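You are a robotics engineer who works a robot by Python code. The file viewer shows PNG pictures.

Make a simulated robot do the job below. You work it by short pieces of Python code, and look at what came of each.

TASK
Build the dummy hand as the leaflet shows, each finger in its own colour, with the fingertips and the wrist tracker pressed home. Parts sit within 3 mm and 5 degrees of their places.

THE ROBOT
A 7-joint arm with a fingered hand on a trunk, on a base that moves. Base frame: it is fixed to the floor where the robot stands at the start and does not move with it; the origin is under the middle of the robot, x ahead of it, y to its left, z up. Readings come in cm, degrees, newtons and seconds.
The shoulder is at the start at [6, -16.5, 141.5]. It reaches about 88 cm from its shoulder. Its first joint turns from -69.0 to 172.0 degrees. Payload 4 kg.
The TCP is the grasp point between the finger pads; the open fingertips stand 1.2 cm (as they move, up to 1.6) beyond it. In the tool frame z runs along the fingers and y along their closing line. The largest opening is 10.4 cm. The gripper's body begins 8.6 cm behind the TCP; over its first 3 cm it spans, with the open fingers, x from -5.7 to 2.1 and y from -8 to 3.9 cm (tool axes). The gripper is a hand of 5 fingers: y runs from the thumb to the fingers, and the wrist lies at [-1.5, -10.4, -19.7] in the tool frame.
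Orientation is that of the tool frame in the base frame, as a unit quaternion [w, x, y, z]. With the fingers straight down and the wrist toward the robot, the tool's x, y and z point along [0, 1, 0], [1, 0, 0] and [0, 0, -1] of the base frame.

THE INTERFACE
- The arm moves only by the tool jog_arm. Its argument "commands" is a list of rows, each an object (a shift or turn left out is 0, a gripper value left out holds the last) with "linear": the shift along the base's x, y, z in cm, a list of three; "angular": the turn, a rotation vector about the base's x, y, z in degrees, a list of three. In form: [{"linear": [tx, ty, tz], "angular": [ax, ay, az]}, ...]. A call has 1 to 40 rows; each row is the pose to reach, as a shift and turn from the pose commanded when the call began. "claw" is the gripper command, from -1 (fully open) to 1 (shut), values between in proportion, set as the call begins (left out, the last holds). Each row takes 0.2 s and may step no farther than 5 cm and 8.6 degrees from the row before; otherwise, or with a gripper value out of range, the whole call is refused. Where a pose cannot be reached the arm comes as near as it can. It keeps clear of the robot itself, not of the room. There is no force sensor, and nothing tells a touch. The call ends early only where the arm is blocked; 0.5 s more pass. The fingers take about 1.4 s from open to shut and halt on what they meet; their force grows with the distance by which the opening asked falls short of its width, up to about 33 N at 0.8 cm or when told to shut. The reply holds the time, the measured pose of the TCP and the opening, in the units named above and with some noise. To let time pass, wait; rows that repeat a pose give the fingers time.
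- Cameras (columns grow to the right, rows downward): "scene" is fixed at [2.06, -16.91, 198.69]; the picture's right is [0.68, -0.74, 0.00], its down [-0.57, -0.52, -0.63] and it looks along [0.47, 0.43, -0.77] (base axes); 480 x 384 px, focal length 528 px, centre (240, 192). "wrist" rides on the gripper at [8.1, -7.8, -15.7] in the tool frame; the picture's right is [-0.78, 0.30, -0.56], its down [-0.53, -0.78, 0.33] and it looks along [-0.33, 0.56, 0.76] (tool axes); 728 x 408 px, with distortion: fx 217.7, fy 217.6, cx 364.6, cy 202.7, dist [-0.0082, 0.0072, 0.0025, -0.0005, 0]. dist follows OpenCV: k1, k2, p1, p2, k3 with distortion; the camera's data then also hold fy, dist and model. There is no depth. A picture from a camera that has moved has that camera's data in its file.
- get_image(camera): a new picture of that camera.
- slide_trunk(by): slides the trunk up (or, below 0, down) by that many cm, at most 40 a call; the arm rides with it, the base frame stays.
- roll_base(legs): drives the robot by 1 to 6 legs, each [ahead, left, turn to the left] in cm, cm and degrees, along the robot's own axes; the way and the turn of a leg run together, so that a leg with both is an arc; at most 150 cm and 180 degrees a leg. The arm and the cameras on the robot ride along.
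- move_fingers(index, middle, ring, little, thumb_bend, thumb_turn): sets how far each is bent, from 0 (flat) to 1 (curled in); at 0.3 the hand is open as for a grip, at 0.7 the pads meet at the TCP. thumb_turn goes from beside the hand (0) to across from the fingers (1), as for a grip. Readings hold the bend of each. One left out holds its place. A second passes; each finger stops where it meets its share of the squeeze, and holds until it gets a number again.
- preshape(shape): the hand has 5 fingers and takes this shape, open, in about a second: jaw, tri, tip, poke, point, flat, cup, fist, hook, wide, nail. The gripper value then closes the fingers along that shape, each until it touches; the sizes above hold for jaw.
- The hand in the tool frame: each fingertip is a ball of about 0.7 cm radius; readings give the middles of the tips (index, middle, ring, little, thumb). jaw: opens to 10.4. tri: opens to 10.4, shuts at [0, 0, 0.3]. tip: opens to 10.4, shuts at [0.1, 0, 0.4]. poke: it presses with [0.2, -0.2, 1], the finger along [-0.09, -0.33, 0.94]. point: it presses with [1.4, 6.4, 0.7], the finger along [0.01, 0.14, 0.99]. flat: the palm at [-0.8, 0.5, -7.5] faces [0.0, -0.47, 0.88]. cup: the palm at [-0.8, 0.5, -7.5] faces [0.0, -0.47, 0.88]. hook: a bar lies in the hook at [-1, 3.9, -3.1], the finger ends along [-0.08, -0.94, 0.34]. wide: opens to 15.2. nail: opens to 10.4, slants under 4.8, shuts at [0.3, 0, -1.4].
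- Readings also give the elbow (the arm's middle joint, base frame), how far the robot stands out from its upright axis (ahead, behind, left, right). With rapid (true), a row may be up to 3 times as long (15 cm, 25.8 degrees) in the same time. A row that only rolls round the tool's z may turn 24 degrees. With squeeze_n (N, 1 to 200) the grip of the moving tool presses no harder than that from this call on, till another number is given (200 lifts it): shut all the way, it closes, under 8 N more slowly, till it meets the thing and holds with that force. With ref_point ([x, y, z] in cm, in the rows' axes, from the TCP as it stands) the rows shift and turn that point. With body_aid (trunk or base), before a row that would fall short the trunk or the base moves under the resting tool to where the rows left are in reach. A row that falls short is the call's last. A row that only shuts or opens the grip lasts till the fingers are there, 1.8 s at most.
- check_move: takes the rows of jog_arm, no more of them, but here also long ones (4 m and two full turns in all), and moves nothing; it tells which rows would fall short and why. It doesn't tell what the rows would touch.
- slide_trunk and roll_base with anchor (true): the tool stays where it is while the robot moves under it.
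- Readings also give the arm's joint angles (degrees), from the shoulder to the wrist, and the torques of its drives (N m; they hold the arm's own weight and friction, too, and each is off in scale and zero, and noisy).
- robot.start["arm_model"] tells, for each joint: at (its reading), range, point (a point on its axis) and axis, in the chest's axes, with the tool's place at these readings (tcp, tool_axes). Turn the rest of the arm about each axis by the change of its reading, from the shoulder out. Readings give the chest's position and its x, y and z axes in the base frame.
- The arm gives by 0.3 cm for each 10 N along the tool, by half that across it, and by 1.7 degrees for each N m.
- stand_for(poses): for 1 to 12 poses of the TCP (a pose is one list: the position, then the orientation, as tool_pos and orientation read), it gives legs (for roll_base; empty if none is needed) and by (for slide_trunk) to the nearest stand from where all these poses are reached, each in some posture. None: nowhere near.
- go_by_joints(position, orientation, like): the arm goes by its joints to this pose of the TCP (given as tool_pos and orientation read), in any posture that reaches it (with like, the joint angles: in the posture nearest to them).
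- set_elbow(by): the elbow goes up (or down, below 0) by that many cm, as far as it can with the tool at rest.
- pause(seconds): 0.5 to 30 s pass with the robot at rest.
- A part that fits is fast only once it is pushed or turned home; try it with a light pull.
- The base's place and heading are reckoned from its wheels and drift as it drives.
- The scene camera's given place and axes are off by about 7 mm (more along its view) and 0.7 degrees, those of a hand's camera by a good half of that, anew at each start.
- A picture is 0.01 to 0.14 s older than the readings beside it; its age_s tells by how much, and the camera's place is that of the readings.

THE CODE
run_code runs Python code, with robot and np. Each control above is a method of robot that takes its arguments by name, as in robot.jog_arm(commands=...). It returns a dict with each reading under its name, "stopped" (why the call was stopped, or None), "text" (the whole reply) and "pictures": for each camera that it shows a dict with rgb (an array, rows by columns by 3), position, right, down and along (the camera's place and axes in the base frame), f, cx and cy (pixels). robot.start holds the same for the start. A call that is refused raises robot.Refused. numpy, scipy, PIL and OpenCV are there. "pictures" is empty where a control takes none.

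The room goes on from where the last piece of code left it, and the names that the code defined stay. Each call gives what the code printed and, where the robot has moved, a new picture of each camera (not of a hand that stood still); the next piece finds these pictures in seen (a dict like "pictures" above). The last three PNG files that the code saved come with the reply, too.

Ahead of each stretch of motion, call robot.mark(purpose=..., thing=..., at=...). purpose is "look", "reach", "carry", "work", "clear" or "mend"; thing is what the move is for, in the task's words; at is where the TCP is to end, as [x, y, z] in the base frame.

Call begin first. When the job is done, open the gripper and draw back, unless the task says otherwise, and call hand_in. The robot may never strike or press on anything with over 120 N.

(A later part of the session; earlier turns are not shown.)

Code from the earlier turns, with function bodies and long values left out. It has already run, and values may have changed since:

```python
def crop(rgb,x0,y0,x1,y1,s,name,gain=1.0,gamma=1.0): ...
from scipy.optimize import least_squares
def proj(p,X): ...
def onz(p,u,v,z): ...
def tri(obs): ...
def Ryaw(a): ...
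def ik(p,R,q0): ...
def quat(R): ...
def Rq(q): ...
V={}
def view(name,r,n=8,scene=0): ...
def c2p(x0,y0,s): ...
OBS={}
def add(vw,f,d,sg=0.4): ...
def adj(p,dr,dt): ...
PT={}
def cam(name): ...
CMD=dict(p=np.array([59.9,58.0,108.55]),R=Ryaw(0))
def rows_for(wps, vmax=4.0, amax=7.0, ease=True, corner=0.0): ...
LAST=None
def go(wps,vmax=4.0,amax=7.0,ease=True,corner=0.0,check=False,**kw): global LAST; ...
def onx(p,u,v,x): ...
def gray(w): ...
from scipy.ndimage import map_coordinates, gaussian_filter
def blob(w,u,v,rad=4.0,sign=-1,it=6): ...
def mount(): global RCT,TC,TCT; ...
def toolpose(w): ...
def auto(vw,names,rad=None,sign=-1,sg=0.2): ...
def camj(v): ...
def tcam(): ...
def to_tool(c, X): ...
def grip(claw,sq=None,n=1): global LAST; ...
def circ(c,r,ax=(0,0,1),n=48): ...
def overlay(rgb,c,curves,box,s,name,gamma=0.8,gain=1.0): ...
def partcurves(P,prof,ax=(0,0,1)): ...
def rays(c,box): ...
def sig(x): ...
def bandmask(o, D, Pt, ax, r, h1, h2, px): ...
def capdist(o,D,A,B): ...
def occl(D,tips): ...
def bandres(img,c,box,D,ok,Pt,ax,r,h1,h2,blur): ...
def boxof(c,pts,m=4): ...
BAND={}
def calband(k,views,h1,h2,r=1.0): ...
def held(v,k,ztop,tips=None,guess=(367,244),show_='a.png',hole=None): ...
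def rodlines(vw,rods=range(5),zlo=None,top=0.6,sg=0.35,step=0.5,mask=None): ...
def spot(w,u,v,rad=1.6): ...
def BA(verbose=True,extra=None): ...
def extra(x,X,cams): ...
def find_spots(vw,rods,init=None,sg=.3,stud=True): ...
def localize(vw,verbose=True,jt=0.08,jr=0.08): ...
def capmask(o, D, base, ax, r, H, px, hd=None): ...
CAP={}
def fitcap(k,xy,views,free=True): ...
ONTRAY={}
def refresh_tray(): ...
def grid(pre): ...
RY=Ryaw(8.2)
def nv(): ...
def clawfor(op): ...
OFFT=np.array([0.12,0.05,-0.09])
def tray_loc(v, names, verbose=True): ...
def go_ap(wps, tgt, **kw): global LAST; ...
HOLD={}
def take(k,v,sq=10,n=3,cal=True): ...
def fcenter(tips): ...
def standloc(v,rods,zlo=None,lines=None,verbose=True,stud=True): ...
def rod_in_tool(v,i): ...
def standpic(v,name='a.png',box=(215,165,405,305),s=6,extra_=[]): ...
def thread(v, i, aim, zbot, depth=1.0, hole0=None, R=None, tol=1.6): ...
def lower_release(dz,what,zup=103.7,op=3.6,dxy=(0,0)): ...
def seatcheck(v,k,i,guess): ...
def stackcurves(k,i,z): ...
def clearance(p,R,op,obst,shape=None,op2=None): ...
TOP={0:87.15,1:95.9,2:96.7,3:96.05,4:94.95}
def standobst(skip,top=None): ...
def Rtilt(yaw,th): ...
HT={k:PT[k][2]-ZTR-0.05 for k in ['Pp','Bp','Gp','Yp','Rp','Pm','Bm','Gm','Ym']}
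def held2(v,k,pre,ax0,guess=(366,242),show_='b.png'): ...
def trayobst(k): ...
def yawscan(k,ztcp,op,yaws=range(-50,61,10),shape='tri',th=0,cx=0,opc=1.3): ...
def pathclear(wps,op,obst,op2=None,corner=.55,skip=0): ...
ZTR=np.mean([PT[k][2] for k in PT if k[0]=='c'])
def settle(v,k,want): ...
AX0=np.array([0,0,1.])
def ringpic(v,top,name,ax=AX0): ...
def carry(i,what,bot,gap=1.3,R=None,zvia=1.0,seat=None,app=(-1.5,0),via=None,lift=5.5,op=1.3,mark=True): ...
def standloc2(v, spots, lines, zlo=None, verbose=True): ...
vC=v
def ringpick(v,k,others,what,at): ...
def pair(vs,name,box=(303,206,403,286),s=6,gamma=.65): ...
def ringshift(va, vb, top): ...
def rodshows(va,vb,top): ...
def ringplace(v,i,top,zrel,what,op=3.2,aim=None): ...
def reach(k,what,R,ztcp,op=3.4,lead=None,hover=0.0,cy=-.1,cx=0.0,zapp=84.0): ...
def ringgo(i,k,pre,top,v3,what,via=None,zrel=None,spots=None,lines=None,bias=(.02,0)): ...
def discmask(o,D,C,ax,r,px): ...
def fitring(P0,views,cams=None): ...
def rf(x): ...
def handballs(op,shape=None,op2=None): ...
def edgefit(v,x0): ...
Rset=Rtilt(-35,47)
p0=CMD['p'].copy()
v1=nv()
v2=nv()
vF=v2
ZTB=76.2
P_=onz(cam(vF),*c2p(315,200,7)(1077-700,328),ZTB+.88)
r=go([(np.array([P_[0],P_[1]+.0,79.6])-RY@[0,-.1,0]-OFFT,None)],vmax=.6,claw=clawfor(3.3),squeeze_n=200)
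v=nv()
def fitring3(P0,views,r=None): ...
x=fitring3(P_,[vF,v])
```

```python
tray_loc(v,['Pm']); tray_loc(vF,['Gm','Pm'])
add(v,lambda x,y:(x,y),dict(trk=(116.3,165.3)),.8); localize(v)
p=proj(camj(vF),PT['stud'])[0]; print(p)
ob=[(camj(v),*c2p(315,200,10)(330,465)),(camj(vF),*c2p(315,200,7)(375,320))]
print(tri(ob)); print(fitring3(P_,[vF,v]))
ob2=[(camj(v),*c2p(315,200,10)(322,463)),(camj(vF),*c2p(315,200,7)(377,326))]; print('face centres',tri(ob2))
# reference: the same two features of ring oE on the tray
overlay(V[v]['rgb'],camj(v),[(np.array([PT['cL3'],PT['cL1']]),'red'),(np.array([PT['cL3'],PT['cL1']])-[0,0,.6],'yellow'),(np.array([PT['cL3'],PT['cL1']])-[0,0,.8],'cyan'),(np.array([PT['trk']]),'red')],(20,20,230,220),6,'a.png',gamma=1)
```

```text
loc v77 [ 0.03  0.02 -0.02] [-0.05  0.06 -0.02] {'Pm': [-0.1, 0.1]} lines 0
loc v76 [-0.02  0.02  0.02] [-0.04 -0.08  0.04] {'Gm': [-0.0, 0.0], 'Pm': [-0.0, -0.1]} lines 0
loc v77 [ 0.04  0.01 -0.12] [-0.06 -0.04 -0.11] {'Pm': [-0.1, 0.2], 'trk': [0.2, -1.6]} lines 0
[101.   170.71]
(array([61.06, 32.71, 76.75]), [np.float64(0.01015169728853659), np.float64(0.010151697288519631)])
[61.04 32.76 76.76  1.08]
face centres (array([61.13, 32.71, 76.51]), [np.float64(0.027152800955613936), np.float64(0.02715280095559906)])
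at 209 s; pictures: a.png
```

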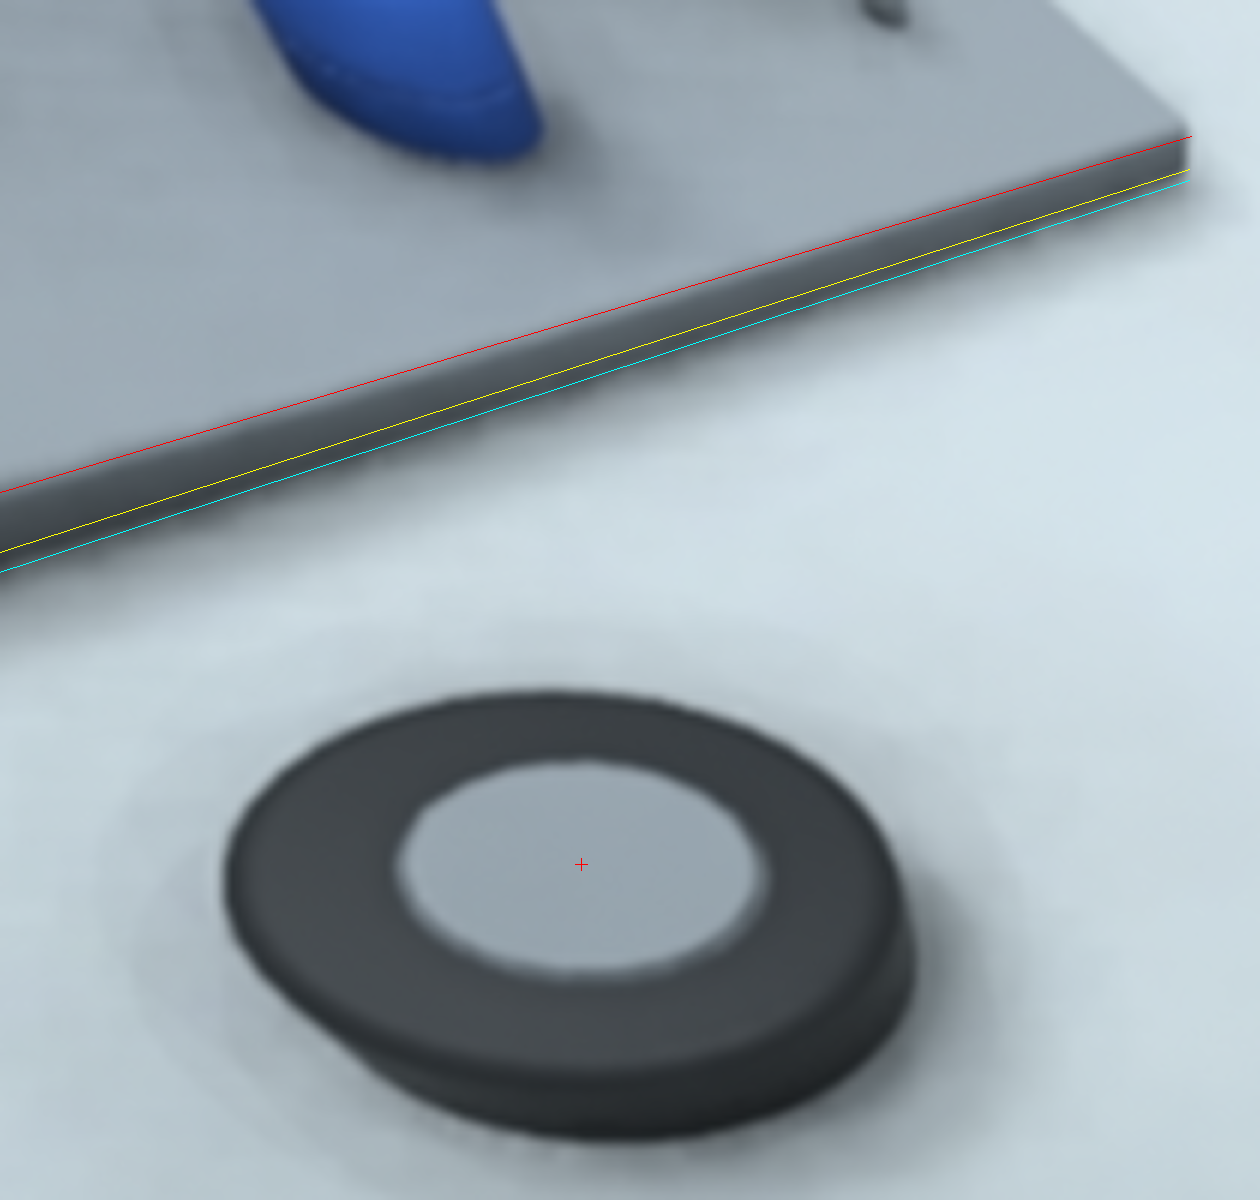

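```python
OBS[v].pop('trk'); localize(v)
Pf=onz(camj(v),*c2p(315,200,10)(322,463),76.93); print(Pf)
PT['oF']=Pf+[0,0,.2]; ONTRAY['oF']=(Pf[0],Pf[1],1.1,77.1)
t_before=LAST['joint torques']
v=settle(v,'oF',(0,-.08,.05)); print(t_before,LAST['joint torques']); tray_loc(v,['Pm']); pre=to_tool(camj(v),PT['oF'])[0]; print('pre',pre)
r=grip(1,10,3); del ONTRAY['oF']; v2=nv(); view(v2,r,n=6); print(fcenter(r['fingertips']))
ringpic(v,pre,'a.png')
t2,_,_=held2(v2,'oF',pre,AX0,guess=proj(tcam(),pre)[0]); ringpic(v2,t2,'b.png')
```

```text
loc v77 [ 0.03  0.02 -0.02] [-0.05  0.06 -0.02] {'Pm': [-0.1, 0.1]} lines 0
[60.89 32.79 76.93]
now [0.13 0.17 2.51] move [ 0.23  0.17 -2.46]
t 210.1 pos [60.93, 32.96, 77.2] err [ 0.08  0.12 -0.03] rot err [ 0.17 -0.15 -0.33] q [ 38.  62. -84. 105.  11. -39.  74.] elb [ 33.  10. 114.]
tips [[0.85, 2.3, 0.34], [-0.82, 2.28, 0.41], [-2.45, -0.74, -5.44], [-3.55, -0.79, -6.19], [0.0, -2.41, 0.28]]
[13.11, 5.36, 6.26, 1.39, -0.29, 0.2, 0.05] [14.72, 5.51, 6.17, 1.37, -0.22, 0.1, -0.01]
loc v78 [-0.02  0.02 -0.  ] [-0.02 -0.04  0.04] {'Pm': [-0.0, -0.0]} lines 0
pre [-0.19 -0.07  0.13]
t 211.9 None open 1.3 tips [[0.97, 1.01, 0.34], [-0.81, 1.4, 0.41], [0.01, -1.51, 0.3]] [60.94, 32.95, 77.19]
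[-0.18  0.01  1.53]
v79 hole px [363.37 243.5 ] top [-0.13 -0.    0.13]
at 212 s; pictures: scene, wrist, a.png, b.png
```

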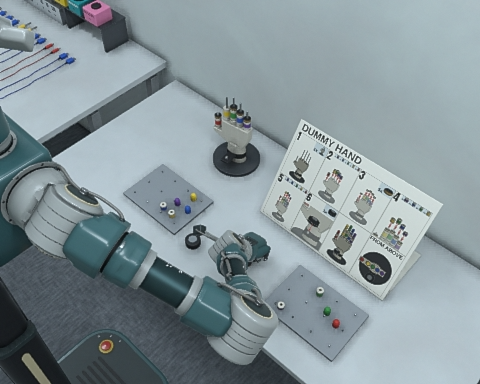

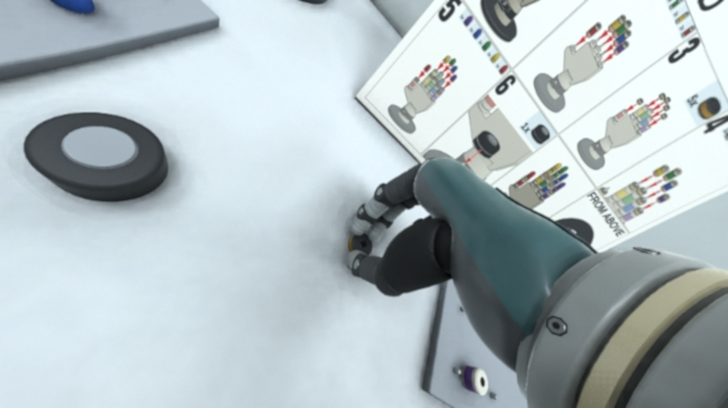

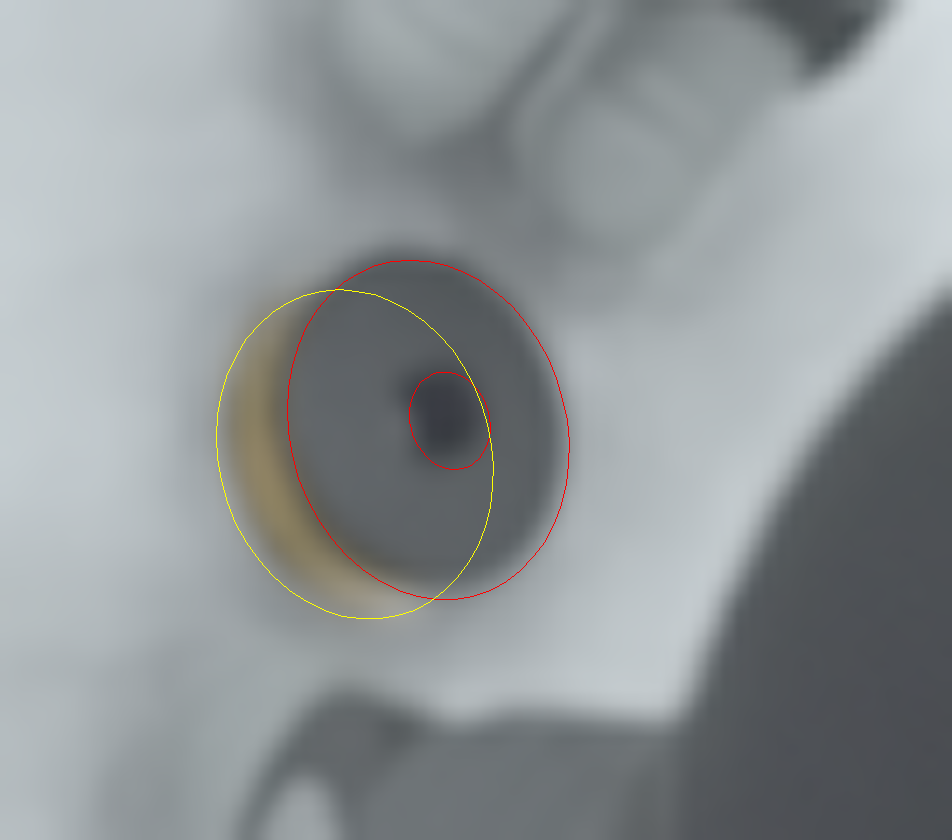

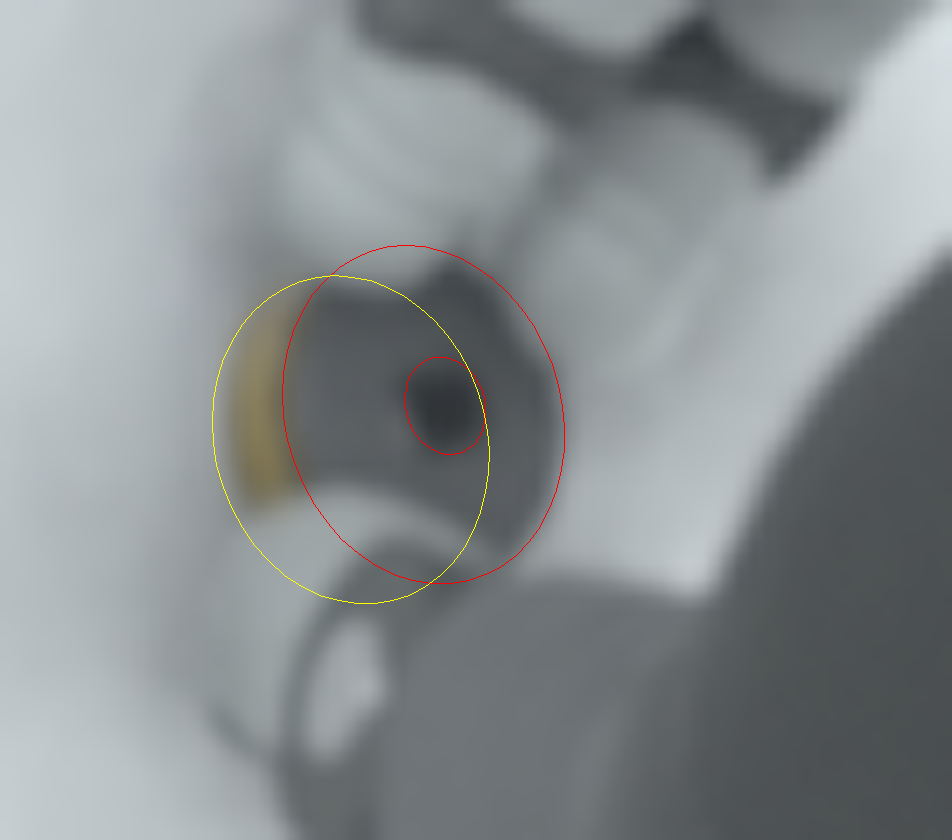

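```python
pre=np.array([-.15,0,.19])
robot.mark(purpose='carry',thing='ring onto the index rod',at=[86.3,64.9,98.3])
r=go([(CMD['p']+[0,0,1],None),(CMD['p']+[0,0,4],None)],vmax=1.0); v3=nv(); view(v3,r,n=8); print([r['fingertips'][j] for j in(0,1,4)],fcenter(r['fingertips']),r['opening'])
top,ax,bot=held2(v3,'oF',pre,AX0,guess=HOLD['px']); ringpic(v3,top,'d.png')
if r['opening']>.8 and np.linalg.norm(top[:2]-t2[:2])<.25:
    v,ok=ringgo(1,'oF',pre,top,v3,'ring onto the index rod',zrel=98.35,spots=[0,1],lines=[1],via=(78.5,59,102.5)); print(ok)
```

```text
t 214.1 pos [60.91, 32.79, 81.12] err [ 0.06 -0.05 -0.11] rot err [ 0.25 -0.06 -0.33] q [ 41.  66. -83. 111.  16. -42.  70.] elb [ 32.   9. 116.]
[[0.97, 1.01, 0.34], [-0.81, 1.4, 0.41], [0.09, -1.5, 0.27]] [-0.18  0.    1.53] 1.19
v80 hole px [362.95 243.31] top [-0.11  0.02  0.19]
path clearance (1.47, 'rod2', [-0.9, 1.4, 0.4], [84.5, 64.5, 103.2])
t 217.4 pos [86.25, 64.98, 102.88] err [ 0.09 -0.03 -0.02] rot err [ 0.24  0.1  -0.33] q [ 76.   5. -75.  60.  44. -69.  49.] elb [ 55.  38. 121.]
tips [[0.97, 1.01, 0.34], [-0.81, 1.4, 0.41], [-2.52, -0.41, -6.49], [-3.72, -0.6, -7.04], [0.09, -1.5, 0.27]]
v81 hole px [362.89 243.2 ] top [-0.1   0.03  0.19]
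loc v81 [0.02 0.04 0.01] [-0.04 -0.03 -0.04] {'stud': [-0.1, 0.4], 'h0': [-0.2, 0.1], 'h1': [0.1, -0.2]} lines 0
rod [-0.08  0.04  3.21] raw [[-0.01  0.02  3.2 ]]
corr [ 0.01  0.01 -1.97]
t 219.2 pos [86.33, 65.01, 99.47] err [ 0.16 -0.01 -0.06] rot err [ 0.25 -0.06 -0.33] q [ 74.   5. -76.  58.  42. -65.  49.] elb [ 54.  38. 119.]
tips [[0.97, 1.01, 0.34], [-0.81, 1.4, 0.41], [0.09, -1.5, 0.27]] [29.68, 0.04, 6.38, 1.3, -0.41, 0.28, 0.1]
bore brightness 11 89
t 219.9 pos [86.24, 65.12, 98.3] err [ 0.07  0.1  -0.05] rot err [ 0.17 -0.15 -0.17] q [ 72.   4. -76.  57.  41. -64.  50.] elb [ 54.  39. 118.]
tips [[0.97, 1.01, 0.34], [-0.81, 1.4, 0.41], [0.09, -1.5, 0.27]]
t 221.6 None open 3.17 tips [[0.86, 2.32, 0.34], [-0.84, 2.32, 0.44], [0.02, -2.37, 0.3]] [86.23, 65.09, 98.3]
t 222.5 pos [86.36, 65.07, 102.44] err [ 0.19  0.05 -0.16] rot err [ 0.17 -0.15 -0.33] q [ 76.   5. -76.  60.  44. -68.  49.] elb [ 55.  38. 121.]
True
at 222 s; pictures: scene, wrist, c.png, a.png, b.png
```

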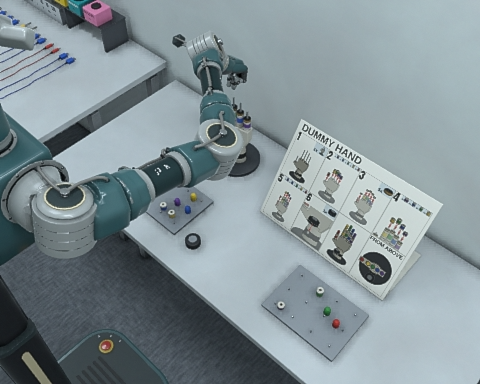

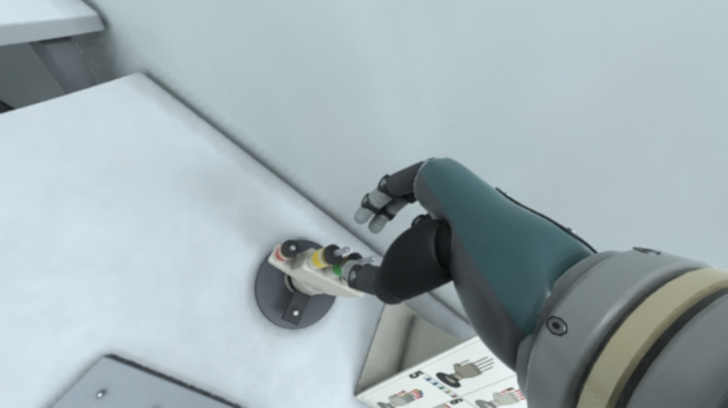

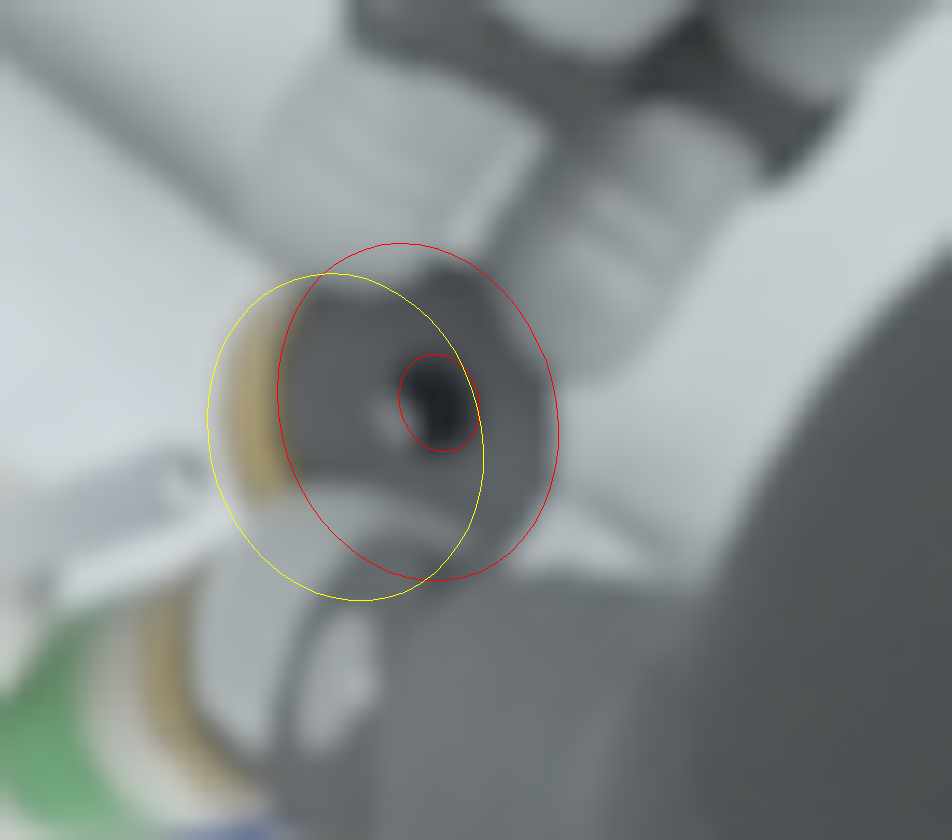

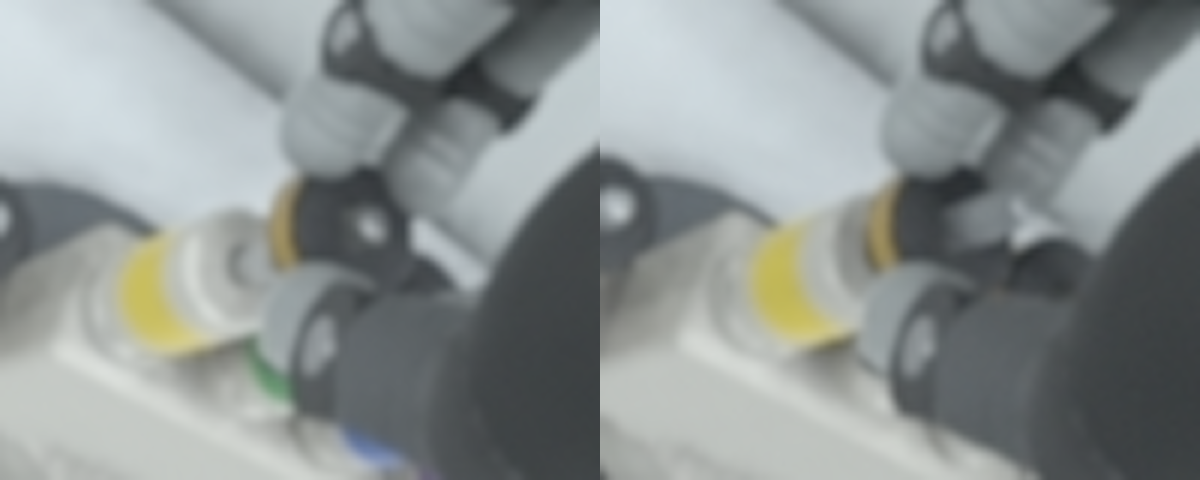

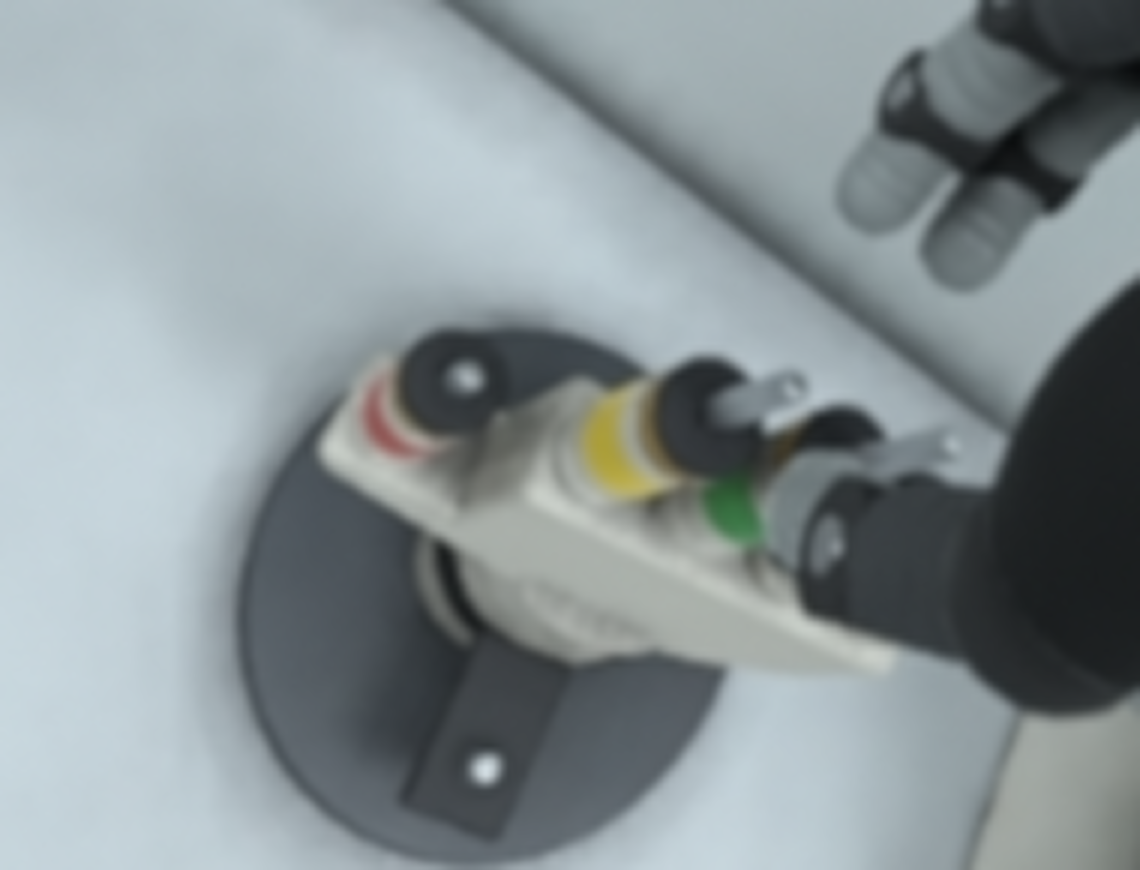

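```python
for k in list(ONTRAY):
    if k in CAP: c_=CAP[k]; ONTRAY[k]=(c_[0],c_[1],.8,ZTR+c_[3])
refresh_tray(); print(TOP,{k:np.round(v,2).tolist() for k,v in ONTRAY.items()})
for k in ['Pm','Gm','Bm','Ym']: yawscan(k,PT[k][2]-.4,3.0,yaws=range(-50,61,10),opc=1.0)
```

```text
{0: 91.2, 1: 96.75, 2: 97.5, 3: 96.75, 4: 95.60000000000001} {'Pm': [56.88, 17.6, 0.93, 78.67], 'Bm': [57.37, 62.34, 0.93, 79.22], 'Gm': [66.51, 12.83, 0.93, 79.47], 'Ym': [57.28, 58.73, 0.93, 79.03], 'Pt': [61.34, 60.81, 0.8, 79.32], 'Bt': [61.5, 56.55, 0.8, 79.3], 'Yt': [65.78, 58.72, 0.8, 79.36], 'Gt': [63.63, 8.21, 0.8, 79.49], 'Rt': [62.49, 4.6, 0.8, 79.56], 'trk': [55.42, 48.19, 0.93, 78.38]}
Pm tri [(-50, 0.09, 'e00'), (-40, 0.28, 'e00'), (-30, 0.48, 'e00'), (-20, 0.67, 'e00'), (-10, 0.85, 'e00'), (0, 0.74, 'e00'), (10, 0.5, 'e00'), (20, 0.25, 'e00'), (30, 0.02, 'e00'), (40, -0.19, 'e00'), (50, -0.31, 'e00'), (60, -0.32, 'e00')]
Gm tri [(-50, 1.03, 'e21'), (-40, 0.85, 'e21'), (-30, 0.69, 'e21'), (-20, 0.57, 'e21'), (-10, 0.5, 'e21'), (0, 0.48, 'e21'), (10, 0.48, 'e21'), (20, 0.5, 'e21'), (30, 0.59, 'e21'), (40, 0.59, 'e21'), (50, 0.5, 'e21'), (60, 0.48, 'e21')]
Bm tri [(-50, -0.24, 'Pt'), (-40, -0.53, 'Pt'), (-30, -0.46, 'Pt'), (-20, -0.26, 'Pt'), (-10, -0.5, 'Pt'), (0, -0.49, 'Pt'), (10, -0.15, 'Pt'), (20, 0.21, 'd02'), (30, 0.25, 'd02'), (40, 0.33, 'd02'), (50, 0.44, 'd02'), (60, 0.07, 'Ym')]
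Ym tri [(-50, -0.14, 'Bt'), (-40, -0.24, 'Bt'), (-30, -0.01, 'Bt'), (-20, -0.15, 'Bt'), (-10, -0.24, 'Bt'), (0, -0.16, 'Pt'), (10, -0.43, 'Pt'), (20, -0.32, 'Pt'), (30, -0.17, 'Pt'), (40, -0.43, 'Pt'), (50, -0.32, 'Bm'), (60, -0.77, 'Bm')]
at 222 s; pictures: none, as the robot has not moved
```

```python
def refresh_tray():
    for k in list(ONTRAY):
        if k in PT: ONTRAY[k]=(PT[k][0],PT[k][1],1.95 if k=='trk' else .93,PT[k][2])
refresh_tray()
def midpick(k,what,yaw,others,op=3.1,ztool=-.42):
    v=reach(k,what,Ryaw(yaw),PT[k][2]+ztool,op=op)
    tray_loc(v,[k]+others); pre=to_tool(camj(v),PT[k])[0]; print('pre',pre)
    if np.linalg.norm(pre[:2]-[0,-.1])>.3 or pre[2]>ztool+.17:
        v=settle(v,k,(0,-.1,ztool)); tray_loc(v,[k]+others); pre=to_tool(camj(v),PT[k])[0]; print('pre',pre)
    BAND[k]=np.array([.92,.6,HT[k]-.6,1.5]); calband(k,[v],.6,HT[k]-.6,.92)
    r=grip(1,10,3); del ONTRAY[k]; v2=nv(); view(v2,r,n=6); print(fcenter(r['fingertips']))
    top,ax,bot=held2(v2,k,pre,AX0,guess=proj(tcam(),pre)[0],show_='c.png')
    crop(V[v]['rgb'],290,180,450,340,6,'d.png')
    return pre,top,bot
def midhover(i,k,what,pre,top,bot,via=None,spots=None,lines=None):
    v=carry(i,what,(bot+top+[0,0,HT[k]])/2,gap=2.0,via=via,seat=TOP[i]+HT[k])
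    top,ax,bot=held2(v,k,pre,AX0,guess=HOLD['px'],show_='b.png'); print(fcenter(LAST['fingertips']))
    standloc2(v,spots or list(range(i+1)),lines or list(range(1,i+1))); print('rod',rod_in_tool(v,i),'raw',to_tool(cam(v),PT['t%d'%i]+[0,0,.1]))
    standpic(v,box=(215,185,405,330),s=6); return v,top,bot
pre,top,bot=midpick('Pm','purple short finger segment',-5,[])
v,top,bot=midhover(4,'Pm','purple short segment onto the little finger rod',pre,top,bot)
```

```text
path clearance (0.49, 'rod2', [-0.9, 2.2, 0.4], [83.9, 63.1, 102.5]) (2.49, 'e00', [0.0, -2.4, 0.3], [56.9, 17.5, 80.1])
t 226.9 pos [57.03, 17.69, 78.32] err [ 0.17  0.15 -0.02] rot err [ 0.08 -0.08 -0.03] q [ 31.  78. -80. 102.   7. -28.  86.] elb [ 27.   6. 121.]
loc v85 [-0.03  0.01 -0.  ] [-0.02 -0.09  0.01] {'Pm': [-0.0, -0.1]} lines 0
pre [ 0.04 -0.04 -0.44]
Pm ['v85'] [0.96 0.42 0.99 1.64] rms 1.5601992869530763
t 228.6 None open 0.95 tips [[0.86, 1.03, 0.43], [-0.94, 1.04, 0.38], [0.03, -1.31, 0.36]] [57.01, 17.67, 78.34]
[-0.05  0.03  1.35]
v86 hole px [366.05 239.85] top [ 0.04  0.13 -0.44] tilt deg [-0.85 -9.12] bottom [ 0.02 -0.14  1.27] upright [0.04 0.13 1.29] rms 1.2
path clearance (1.06, 'rod3', [0.9, 1.4, 0.4], [86.3, 57.8, 101.7])
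t 232.5 pos [87.39, 57.72, 101.35] err [ 0.18 -0.08 -0.08] rot err [ 0.16  0.01 -0.01] q [ 76.  15. -77.  64.  48. -65.  45.] elb [ 54.  32. 120.]
tips [[0.86, 1.03, 0.43], [-0.94, 1.04, 0.38], [-2.45, -0.51, -6.61], [-3.72, -0.62, -7.03], [0.03, -1.31, 0.36]]
v87 hole px [366.73 240.24] top [-0.03  0.13 -0.44] tilt deg [ -1.2 -11. ] bottom [-0.07 -0.19  1.26] upright [-0.03  0.13  1.29] rms 0.9
[-0.05  0.03  1.35]
no spot 0 35.243553 -1.3000000000000114 0.30000000000001137
no spot 1 17.361246 -0.75 1.3000000000000114
no spot 3 10.360408 -1.25 1.25
loc v87 [ 0.02 -0.03 -0.01] [ 0.08  0.01 -0.04] {'stud': [-0.3, -0.6], 'h2': [-0.3, -0.7], 'h4': [-0.1, -0.7]} lines 8
rod [0.12 0.02 3.26] raw [[0.06 0.02 3.18]]
at 232 s; pictures: scene, wrist, d.png, b.png, a.png
```

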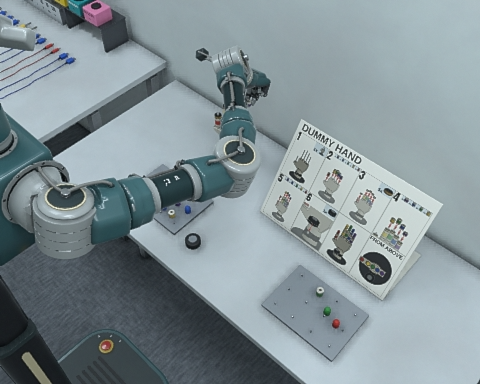

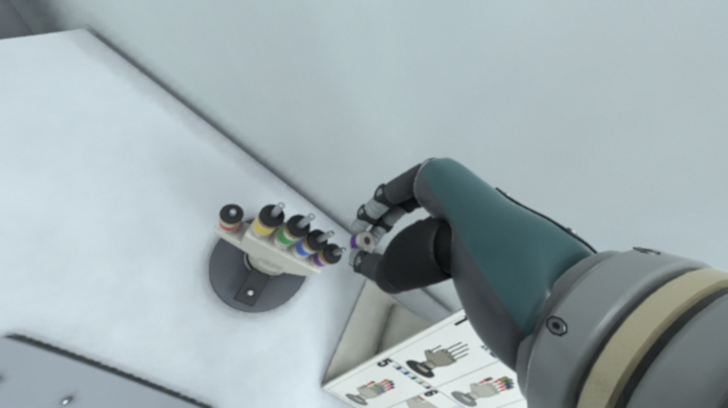

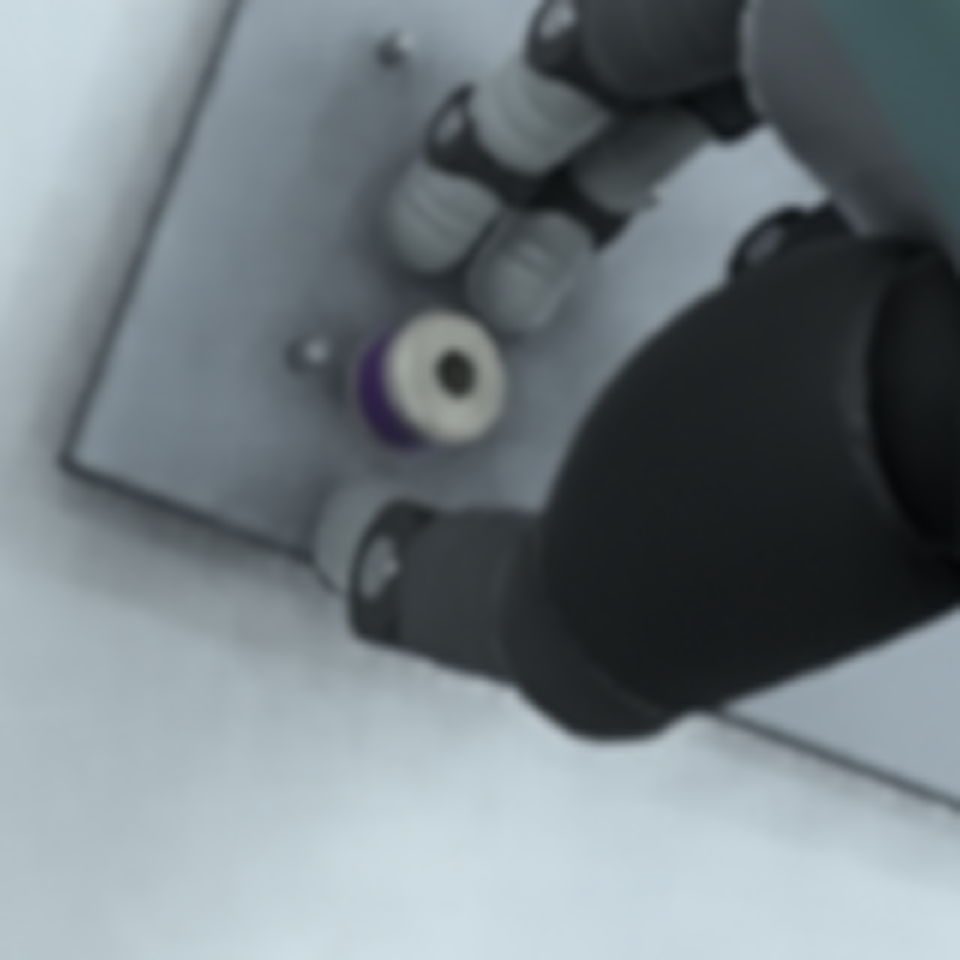

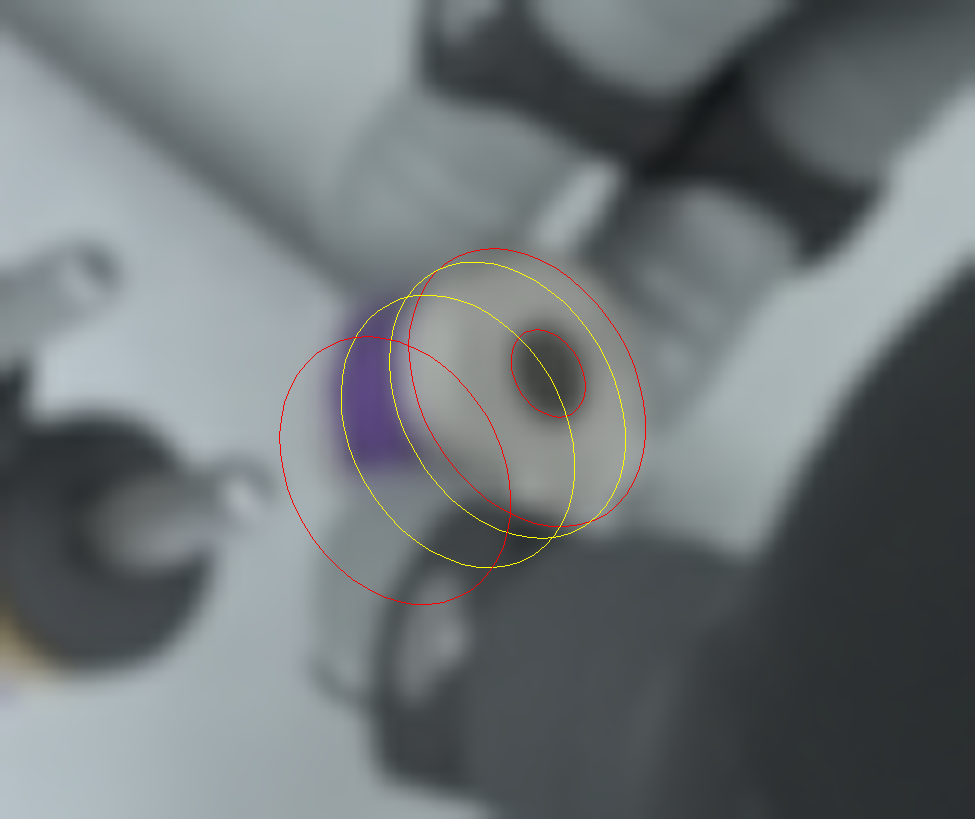

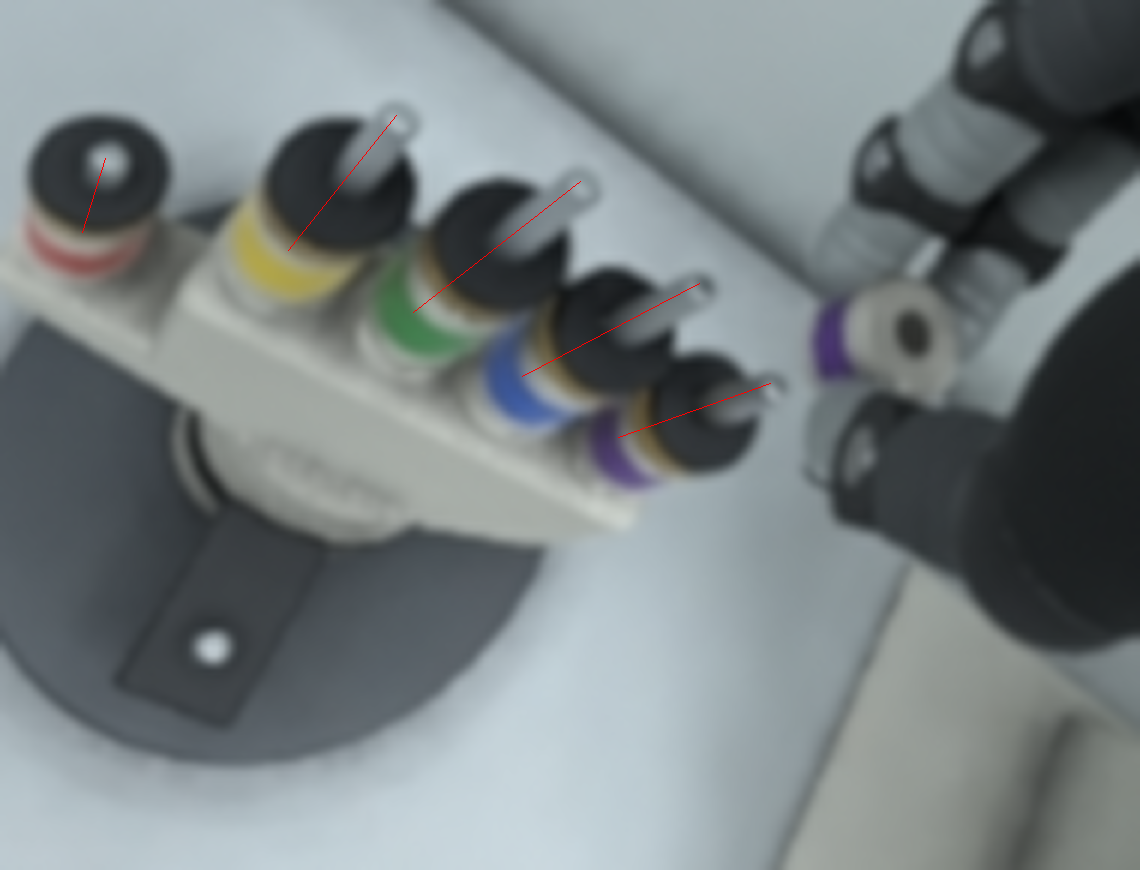

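```python
print(find_spots(v,[1,2,3,4])); localize(v); print(rod_in_tool(v,4)); standpic(v,box=(215,185,405,330),s=6)
```

```text
[0.1 0.8]
loc v87 [ 0.01 -0.04 -0.01] [ 0.09 -0.03 -0.13] {'stud': [-0.0, -0.6], 'h2': [-0.2, -0.3], 'h4': [-0.1, -0.5], 'h1': [-0.4, -0.5], 'h3': [0.0, -0.6]} lines 8
[0.08 0.04 3.34]
at 232 s; pictures: a.png
```

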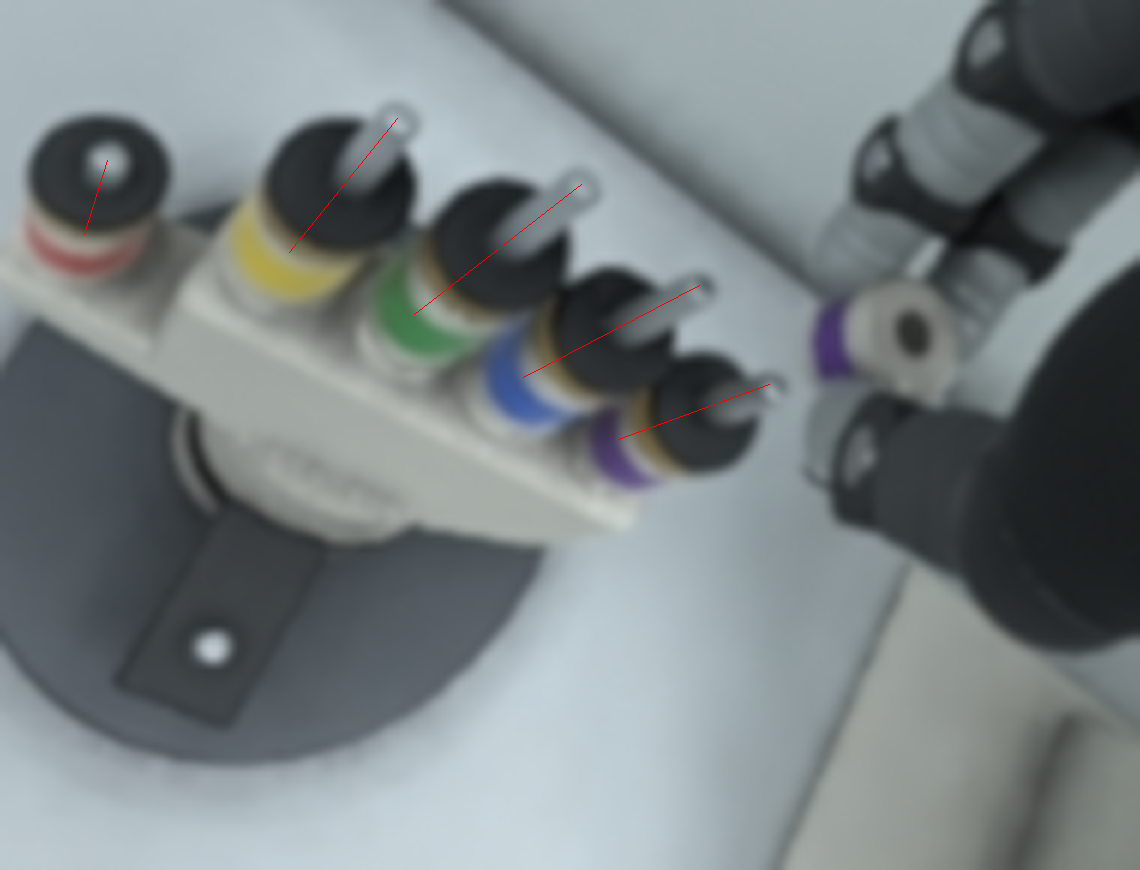

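```python
v2,ok=thread(v,4,(-.04,-.02),1.29,hole0=HOLD['px']); print(ok); crop(V[v2]['rgb'],290,190,430,300,7,'a.png')
```

```text
corr [ 0.04  0.13 -2.05]
t 233.9 pos [87.31, 57.91, 98.22] err [ 0.06 -0.02 -0.16] rot err [ 0.09 -0.08 -0.01] q [ 73.  14. -77.  63.  46. -62.  46.] elb [ 54.  33. 119.]
hole shift [0.07 0.58]
tips [[0.81, 0.98, 0.24], [-0.94, 1.04, 0.38], [0.03, -1.31, 0.36]] [30.15, -0.15, 7.02, 1.28, -0.19, 0.75, 0.13]
True
at 234 s; pictures: scene, wrist, a.png
```

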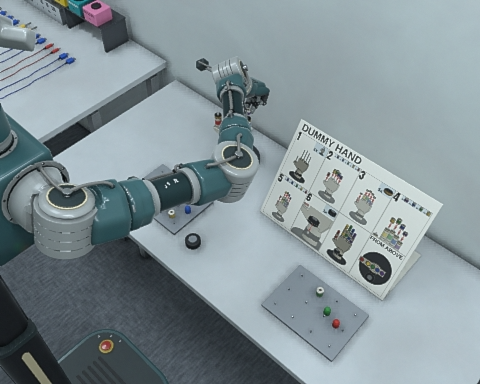

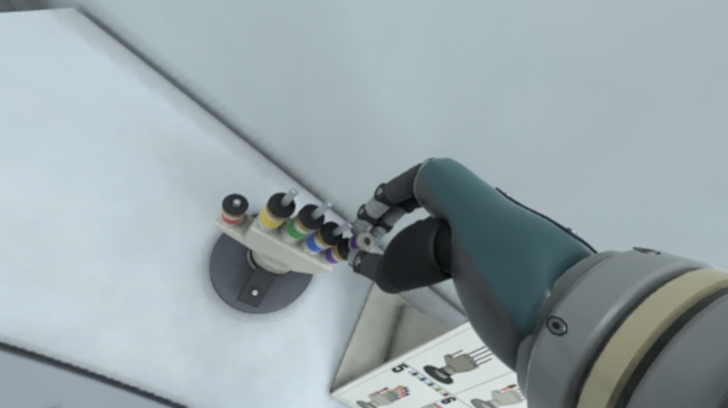

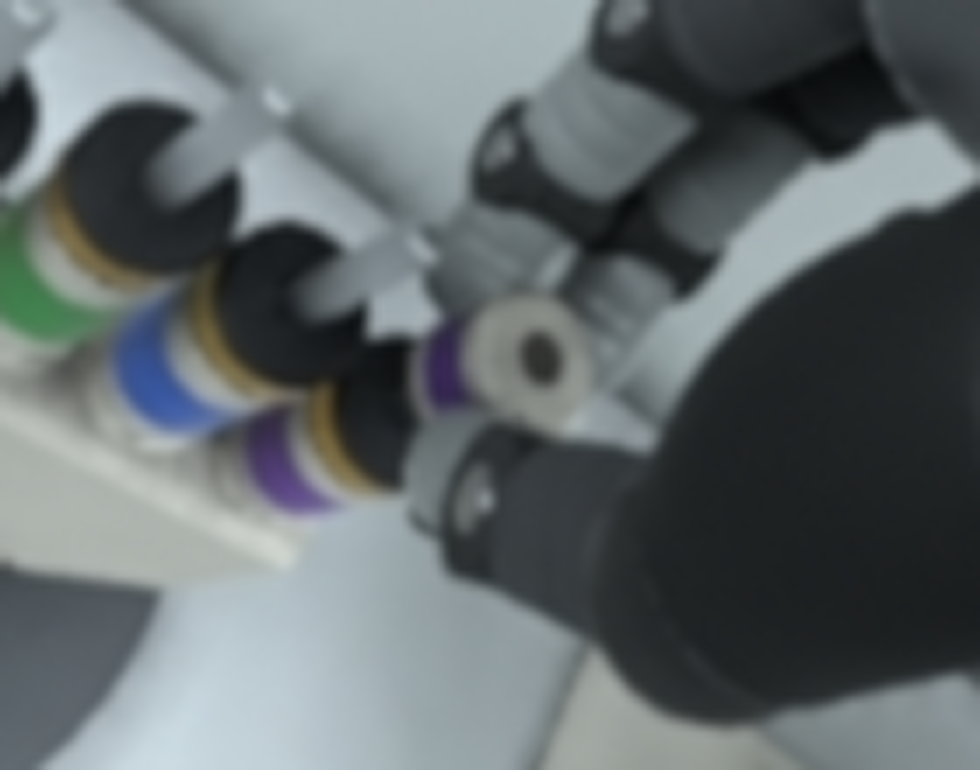

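```python
print(CMD['p'])
v1,v2=lower_release(1.15,'purple short segment',zup=102.6,op=3.1)
standloc2(v2,[0,1,2,3,4],[1,2,3]); standpic(v2,box=(215,185,405,330),s=6)
```

```text
[87.25 57.93 98.38]
t 234.5 pos [87.25, 57.94, 97.22] err [ 0.    0.01 -0.01] rot err [-0.08 -0.09 -0.01] q [ 72.  14. -77.  62.  45. -61.  46.] elb [ 54.  33. 118.]
tips [[0.81, 0.98, 0.24], [-0.94, 1.04, 0.38], [0.03, -1.31, 0.36]]
t 236.0 None open 3.02 tips [[0.86, 2.15, 0.46], [-0.87, 2.18, 0.44], [0.01, -2.35, 0.25]] [87.35, 58.04, 97.06]
t 237.3 pos [87.35, 57.87, 102.52] err [ 0.1  -0.06 -0.08] rot err [ 0.    0.   -0.01] q [ 77.  15. -76.  65.  48. -66.  45.] elb [ 54.  32. 121.]
no spot 4 11.113163 0.8999999999999773 1.3000000000000114
loc v90 [-0.02 -0.02  0.02] [-0.07 -0.08  0.02] {'stud': [0.2, -0.3], 'h0': [0.2, 0.3], 'h1': [-0.2, -0.4], 'h2': [-0.4, -0.3], 'h3': [-0.3, -0.5]} lines 5
at 237 s; pictures: scene, wrist, a.png
```

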